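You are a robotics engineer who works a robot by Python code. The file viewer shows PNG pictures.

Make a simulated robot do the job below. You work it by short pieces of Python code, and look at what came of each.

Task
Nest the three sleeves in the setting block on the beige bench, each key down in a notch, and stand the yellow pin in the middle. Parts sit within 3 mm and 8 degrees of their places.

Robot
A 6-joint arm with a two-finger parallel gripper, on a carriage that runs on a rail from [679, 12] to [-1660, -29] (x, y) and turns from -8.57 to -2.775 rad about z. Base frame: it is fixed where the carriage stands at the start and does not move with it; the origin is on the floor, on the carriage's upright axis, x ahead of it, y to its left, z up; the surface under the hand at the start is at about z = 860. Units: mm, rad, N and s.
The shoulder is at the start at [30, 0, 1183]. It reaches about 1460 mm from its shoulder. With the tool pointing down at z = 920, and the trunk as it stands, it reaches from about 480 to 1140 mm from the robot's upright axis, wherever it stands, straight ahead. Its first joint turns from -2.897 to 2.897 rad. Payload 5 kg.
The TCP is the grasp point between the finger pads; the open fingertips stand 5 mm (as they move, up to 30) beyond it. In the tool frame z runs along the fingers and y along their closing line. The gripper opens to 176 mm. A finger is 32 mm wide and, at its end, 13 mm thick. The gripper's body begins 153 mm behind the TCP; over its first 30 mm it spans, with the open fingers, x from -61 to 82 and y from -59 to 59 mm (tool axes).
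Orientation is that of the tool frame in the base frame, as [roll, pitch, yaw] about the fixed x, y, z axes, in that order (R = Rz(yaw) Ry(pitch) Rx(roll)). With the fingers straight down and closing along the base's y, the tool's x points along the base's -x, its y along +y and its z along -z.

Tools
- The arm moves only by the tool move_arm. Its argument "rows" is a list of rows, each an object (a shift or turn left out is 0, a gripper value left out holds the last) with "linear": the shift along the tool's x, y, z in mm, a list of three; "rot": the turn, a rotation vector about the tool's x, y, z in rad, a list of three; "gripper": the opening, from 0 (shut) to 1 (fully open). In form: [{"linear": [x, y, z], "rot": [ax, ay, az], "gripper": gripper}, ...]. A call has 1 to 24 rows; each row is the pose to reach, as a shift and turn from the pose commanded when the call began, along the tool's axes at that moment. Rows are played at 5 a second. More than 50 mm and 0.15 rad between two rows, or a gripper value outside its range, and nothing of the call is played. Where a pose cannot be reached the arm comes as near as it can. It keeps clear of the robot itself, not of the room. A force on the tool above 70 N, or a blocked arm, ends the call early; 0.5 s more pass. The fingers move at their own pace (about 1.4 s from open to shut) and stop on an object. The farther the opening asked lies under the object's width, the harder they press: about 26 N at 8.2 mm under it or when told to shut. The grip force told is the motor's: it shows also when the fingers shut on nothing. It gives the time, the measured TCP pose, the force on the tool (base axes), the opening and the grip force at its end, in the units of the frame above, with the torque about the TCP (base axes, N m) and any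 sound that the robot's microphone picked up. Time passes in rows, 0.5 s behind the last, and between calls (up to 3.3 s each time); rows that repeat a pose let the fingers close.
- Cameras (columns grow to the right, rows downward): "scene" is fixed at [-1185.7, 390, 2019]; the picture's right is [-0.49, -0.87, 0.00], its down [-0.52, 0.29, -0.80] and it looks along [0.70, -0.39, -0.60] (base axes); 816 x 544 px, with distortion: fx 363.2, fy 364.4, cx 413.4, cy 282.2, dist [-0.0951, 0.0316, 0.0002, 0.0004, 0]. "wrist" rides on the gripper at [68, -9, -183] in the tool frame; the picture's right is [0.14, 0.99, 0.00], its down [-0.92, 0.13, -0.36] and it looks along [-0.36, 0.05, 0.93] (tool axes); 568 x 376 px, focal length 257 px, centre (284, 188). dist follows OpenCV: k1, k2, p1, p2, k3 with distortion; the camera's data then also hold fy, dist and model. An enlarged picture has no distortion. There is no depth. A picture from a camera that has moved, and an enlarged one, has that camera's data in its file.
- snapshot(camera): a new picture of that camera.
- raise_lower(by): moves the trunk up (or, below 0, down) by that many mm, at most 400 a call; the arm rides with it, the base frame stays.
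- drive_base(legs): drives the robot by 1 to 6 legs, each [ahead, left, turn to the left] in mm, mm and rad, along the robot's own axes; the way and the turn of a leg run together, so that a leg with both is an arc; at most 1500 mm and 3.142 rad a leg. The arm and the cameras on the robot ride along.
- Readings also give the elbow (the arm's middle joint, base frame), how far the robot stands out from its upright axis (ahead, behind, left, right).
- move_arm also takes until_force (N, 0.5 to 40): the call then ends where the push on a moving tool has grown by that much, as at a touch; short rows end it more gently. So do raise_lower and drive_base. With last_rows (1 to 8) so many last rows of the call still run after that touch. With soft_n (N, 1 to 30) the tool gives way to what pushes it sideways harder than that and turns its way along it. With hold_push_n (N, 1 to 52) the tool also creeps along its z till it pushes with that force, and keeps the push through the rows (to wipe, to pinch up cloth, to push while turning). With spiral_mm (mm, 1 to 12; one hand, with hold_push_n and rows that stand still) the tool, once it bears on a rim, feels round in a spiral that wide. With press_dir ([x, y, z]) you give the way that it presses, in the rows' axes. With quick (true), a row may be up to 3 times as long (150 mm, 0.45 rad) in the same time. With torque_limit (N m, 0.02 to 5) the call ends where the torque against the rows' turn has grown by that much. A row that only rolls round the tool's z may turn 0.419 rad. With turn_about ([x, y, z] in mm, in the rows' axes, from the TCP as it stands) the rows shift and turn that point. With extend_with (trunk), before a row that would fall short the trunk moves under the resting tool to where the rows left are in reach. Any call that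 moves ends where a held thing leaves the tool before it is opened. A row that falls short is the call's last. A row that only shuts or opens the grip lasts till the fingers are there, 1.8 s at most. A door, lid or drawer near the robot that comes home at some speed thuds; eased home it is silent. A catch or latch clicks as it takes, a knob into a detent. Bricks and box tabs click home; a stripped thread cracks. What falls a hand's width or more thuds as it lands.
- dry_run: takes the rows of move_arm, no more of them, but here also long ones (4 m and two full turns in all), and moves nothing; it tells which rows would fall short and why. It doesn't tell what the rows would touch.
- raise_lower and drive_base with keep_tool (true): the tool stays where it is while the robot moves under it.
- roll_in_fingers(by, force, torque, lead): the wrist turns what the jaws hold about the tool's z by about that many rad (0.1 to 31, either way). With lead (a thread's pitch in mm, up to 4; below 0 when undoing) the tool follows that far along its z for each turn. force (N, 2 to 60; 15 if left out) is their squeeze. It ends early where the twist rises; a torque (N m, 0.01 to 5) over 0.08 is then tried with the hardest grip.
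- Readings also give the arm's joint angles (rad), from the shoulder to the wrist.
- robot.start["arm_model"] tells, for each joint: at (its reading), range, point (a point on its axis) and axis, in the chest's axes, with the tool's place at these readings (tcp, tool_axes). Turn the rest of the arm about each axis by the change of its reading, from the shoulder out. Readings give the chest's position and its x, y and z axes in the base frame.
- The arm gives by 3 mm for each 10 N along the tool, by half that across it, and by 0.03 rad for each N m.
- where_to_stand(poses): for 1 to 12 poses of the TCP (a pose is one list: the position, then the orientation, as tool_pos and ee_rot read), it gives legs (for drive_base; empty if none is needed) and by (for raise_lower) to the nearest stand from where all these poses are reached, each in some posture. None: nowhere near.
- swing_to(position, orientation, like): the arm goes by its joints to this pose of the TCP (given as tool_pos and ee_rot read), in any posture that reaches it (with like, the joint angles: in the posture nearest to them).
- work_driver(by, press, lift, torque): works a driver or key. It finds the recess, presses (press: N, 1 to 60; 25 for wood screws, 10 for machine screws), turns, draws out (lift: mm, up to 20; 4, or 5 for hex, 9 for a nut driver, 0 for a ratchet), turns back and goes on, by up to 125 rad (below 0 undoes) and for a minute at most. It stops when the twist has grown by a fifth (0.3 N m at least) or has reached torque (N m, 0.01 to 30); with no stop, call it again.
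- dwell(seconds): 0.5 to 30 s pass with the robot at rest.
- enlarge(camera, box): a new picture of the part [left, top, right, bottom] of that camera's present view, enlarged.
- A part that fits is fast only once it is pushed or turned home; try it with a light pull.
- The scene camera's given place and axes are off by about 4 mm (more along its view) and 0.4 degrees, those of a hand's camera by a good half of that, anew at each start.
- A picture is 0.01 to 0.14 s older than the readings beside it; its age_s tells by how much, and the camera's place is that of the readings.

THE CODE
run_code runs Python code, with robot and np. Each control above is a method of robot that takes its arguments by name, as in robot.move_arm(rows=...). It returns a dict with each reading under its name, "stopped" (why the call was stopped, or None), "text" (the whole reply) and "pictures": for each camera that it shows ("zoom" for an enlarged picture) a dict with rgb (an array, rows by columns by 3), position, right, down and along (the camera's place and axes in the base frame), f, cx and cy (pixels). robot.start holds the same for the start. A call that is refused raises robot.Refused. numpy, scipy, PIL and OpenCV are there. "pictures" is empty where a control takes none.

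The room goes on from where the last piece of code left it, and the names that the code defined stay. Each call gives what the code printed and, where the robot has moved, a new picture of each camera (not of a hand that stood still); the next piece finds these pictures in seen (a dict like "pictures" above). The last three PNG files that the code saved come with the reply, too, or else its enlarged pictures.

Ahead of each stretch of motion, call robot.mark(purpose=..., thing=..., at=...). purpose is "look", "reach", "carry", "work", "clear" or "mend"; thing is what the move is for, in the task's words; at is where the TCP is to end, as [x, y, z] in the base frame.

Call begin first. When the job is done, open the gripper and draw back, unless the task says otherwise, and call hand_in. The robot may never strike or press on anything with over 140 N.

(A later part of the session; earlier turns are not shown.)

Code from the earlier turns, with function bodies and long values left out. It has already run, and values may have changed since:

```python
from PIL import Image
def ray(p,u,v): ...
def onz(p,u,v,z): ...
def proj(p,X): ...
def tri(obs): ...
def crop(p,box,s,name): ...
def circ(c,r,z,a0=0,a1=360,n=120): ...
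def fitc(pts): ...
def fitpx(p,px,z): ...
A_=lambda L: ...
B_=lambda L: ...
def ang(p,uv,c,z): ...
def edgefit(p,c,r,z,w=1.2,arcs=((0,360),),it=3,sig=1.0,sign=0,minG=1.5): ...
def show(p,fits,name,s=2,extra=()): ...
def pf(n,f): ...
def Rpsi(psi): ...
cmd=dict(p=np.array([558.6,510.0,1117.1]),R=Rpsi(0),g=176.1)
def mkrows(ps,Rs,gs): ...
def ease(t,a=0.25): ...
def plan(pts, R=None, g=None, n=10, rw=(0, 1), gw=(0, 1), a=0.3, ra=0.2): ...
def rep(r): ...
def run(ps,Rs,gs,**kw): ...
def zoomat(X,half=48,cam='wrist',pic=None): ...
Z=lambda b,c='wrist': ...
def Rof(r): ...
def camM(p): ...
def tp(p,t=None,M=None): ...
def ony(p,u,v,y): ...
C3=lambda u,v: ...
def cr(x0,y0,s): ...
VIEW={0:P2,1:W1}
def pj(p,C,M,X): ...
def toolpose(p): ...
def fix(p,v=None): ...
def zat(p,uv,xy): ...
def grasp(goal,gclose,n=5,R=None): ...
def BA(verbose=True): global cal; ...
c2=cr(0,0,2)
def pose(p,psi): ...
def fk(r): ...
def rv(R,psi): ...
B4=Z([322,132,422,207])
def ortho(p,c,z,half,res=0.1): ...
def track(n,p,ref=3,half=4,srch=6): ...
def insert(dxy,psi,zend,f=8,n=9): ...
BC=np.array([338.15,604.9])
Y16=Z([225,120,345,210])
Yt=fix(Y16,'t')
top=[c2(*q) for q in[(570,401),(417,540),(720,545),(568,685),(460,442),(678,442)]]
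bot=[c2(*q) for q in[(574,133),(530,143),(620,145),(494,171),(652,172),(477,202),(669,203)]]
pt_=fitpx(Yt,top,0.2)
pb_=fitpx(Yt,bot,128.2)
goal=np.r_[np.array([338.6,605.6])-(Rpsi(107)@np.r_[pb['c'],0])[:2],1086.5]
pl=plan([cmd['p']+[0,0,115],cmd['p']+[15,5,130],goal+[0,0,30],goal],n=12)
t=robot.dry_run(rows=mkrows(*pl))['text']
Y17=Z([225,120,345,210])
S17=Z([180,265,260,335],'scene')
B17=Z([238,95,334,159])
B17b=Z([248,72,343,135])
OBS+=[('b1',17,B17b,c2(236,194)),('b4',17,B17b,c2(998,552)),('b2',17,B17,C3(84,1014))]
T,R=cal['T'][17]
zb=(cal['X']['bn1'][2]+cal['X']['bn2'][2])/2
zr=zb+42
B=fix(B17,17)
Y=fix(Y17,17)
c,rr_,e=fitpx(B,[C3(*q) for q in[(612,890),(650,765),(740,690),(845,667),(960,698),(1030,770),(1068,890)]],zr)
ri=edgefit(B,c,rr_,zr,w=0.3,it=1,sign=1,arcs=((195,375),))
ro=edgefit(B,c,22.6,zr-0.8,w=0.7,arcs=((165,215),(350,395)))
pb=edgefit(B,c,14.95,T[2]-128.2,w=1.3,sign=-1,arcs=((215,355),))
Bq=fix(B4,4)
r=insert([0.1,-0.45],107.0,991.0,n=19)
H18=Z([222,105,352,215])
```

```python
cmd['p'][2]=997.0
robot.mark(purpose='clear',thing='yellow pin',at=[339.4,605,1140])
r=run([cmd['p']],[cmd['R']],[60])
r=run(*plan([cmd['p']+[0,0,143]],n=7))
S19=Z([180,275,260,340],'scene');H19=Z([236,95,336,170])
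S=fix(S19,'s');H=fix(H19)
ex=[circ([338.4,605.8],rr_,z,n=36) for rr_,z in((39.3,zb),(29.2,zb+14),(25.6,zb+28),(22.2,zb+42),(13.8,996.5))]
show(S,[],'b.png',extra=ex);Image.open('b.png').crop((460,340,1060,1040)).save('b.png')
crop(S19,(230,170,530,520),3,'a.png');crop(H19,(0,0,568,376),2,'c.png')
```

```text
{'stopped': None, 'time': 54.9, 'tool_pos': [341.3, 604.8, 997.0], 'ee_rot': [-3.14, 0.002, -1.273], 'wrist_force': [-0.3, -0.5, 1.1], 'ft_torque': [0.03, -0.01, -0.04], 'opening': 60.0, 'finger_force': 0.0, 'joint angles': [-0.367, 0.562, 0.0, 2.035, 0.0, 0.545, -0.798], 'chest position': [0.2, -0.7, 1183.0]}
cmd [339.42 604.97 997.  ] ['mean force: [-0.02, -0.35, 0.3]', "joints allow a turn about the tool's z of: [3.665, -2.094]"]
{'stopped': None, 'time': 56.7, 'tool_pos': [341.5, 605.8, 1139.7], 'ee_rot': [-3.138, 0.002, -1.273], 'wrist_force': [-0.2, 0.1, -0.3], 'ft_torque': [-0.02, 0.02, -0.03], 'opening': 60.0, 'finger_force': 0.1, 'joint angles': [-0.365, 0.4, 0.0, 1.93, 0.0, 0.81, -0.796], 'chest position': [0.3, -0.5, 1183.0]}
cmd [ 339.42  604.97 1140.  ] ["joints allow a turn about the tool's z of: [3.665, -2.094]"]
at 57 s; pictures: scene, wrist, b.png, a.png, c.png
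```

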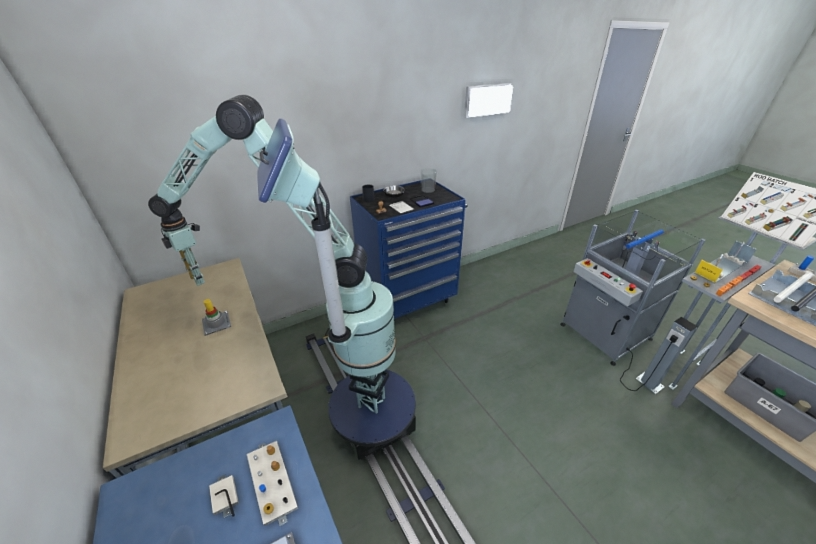

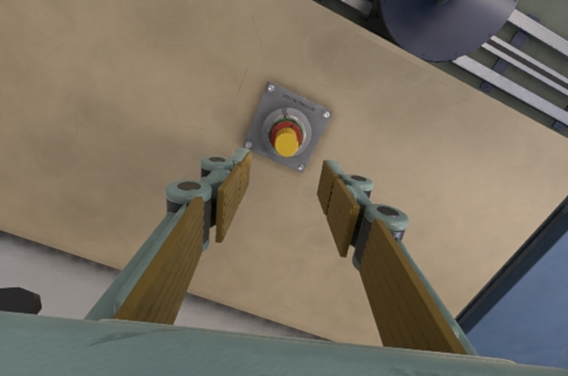

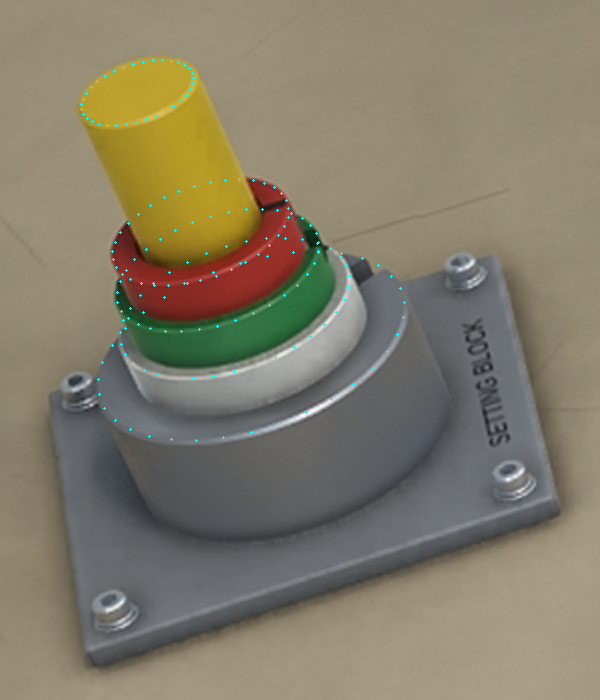

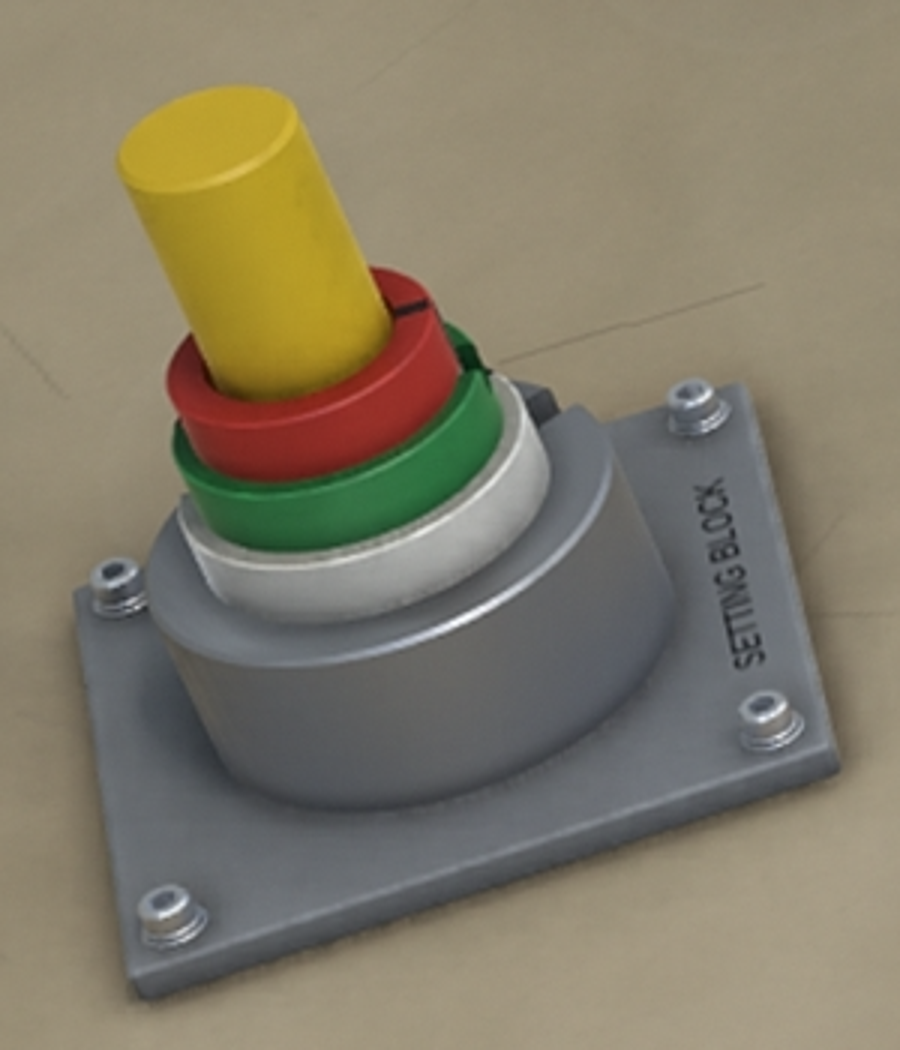

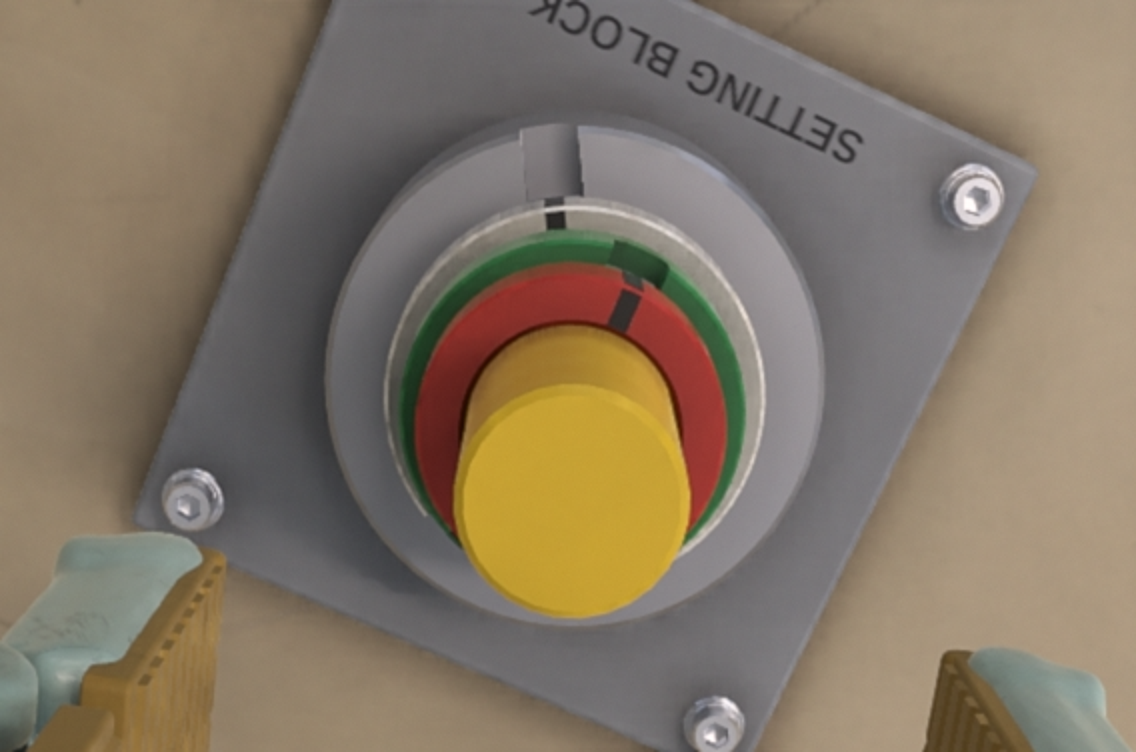

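Request:
hand_in()

```text
Handed in.
```

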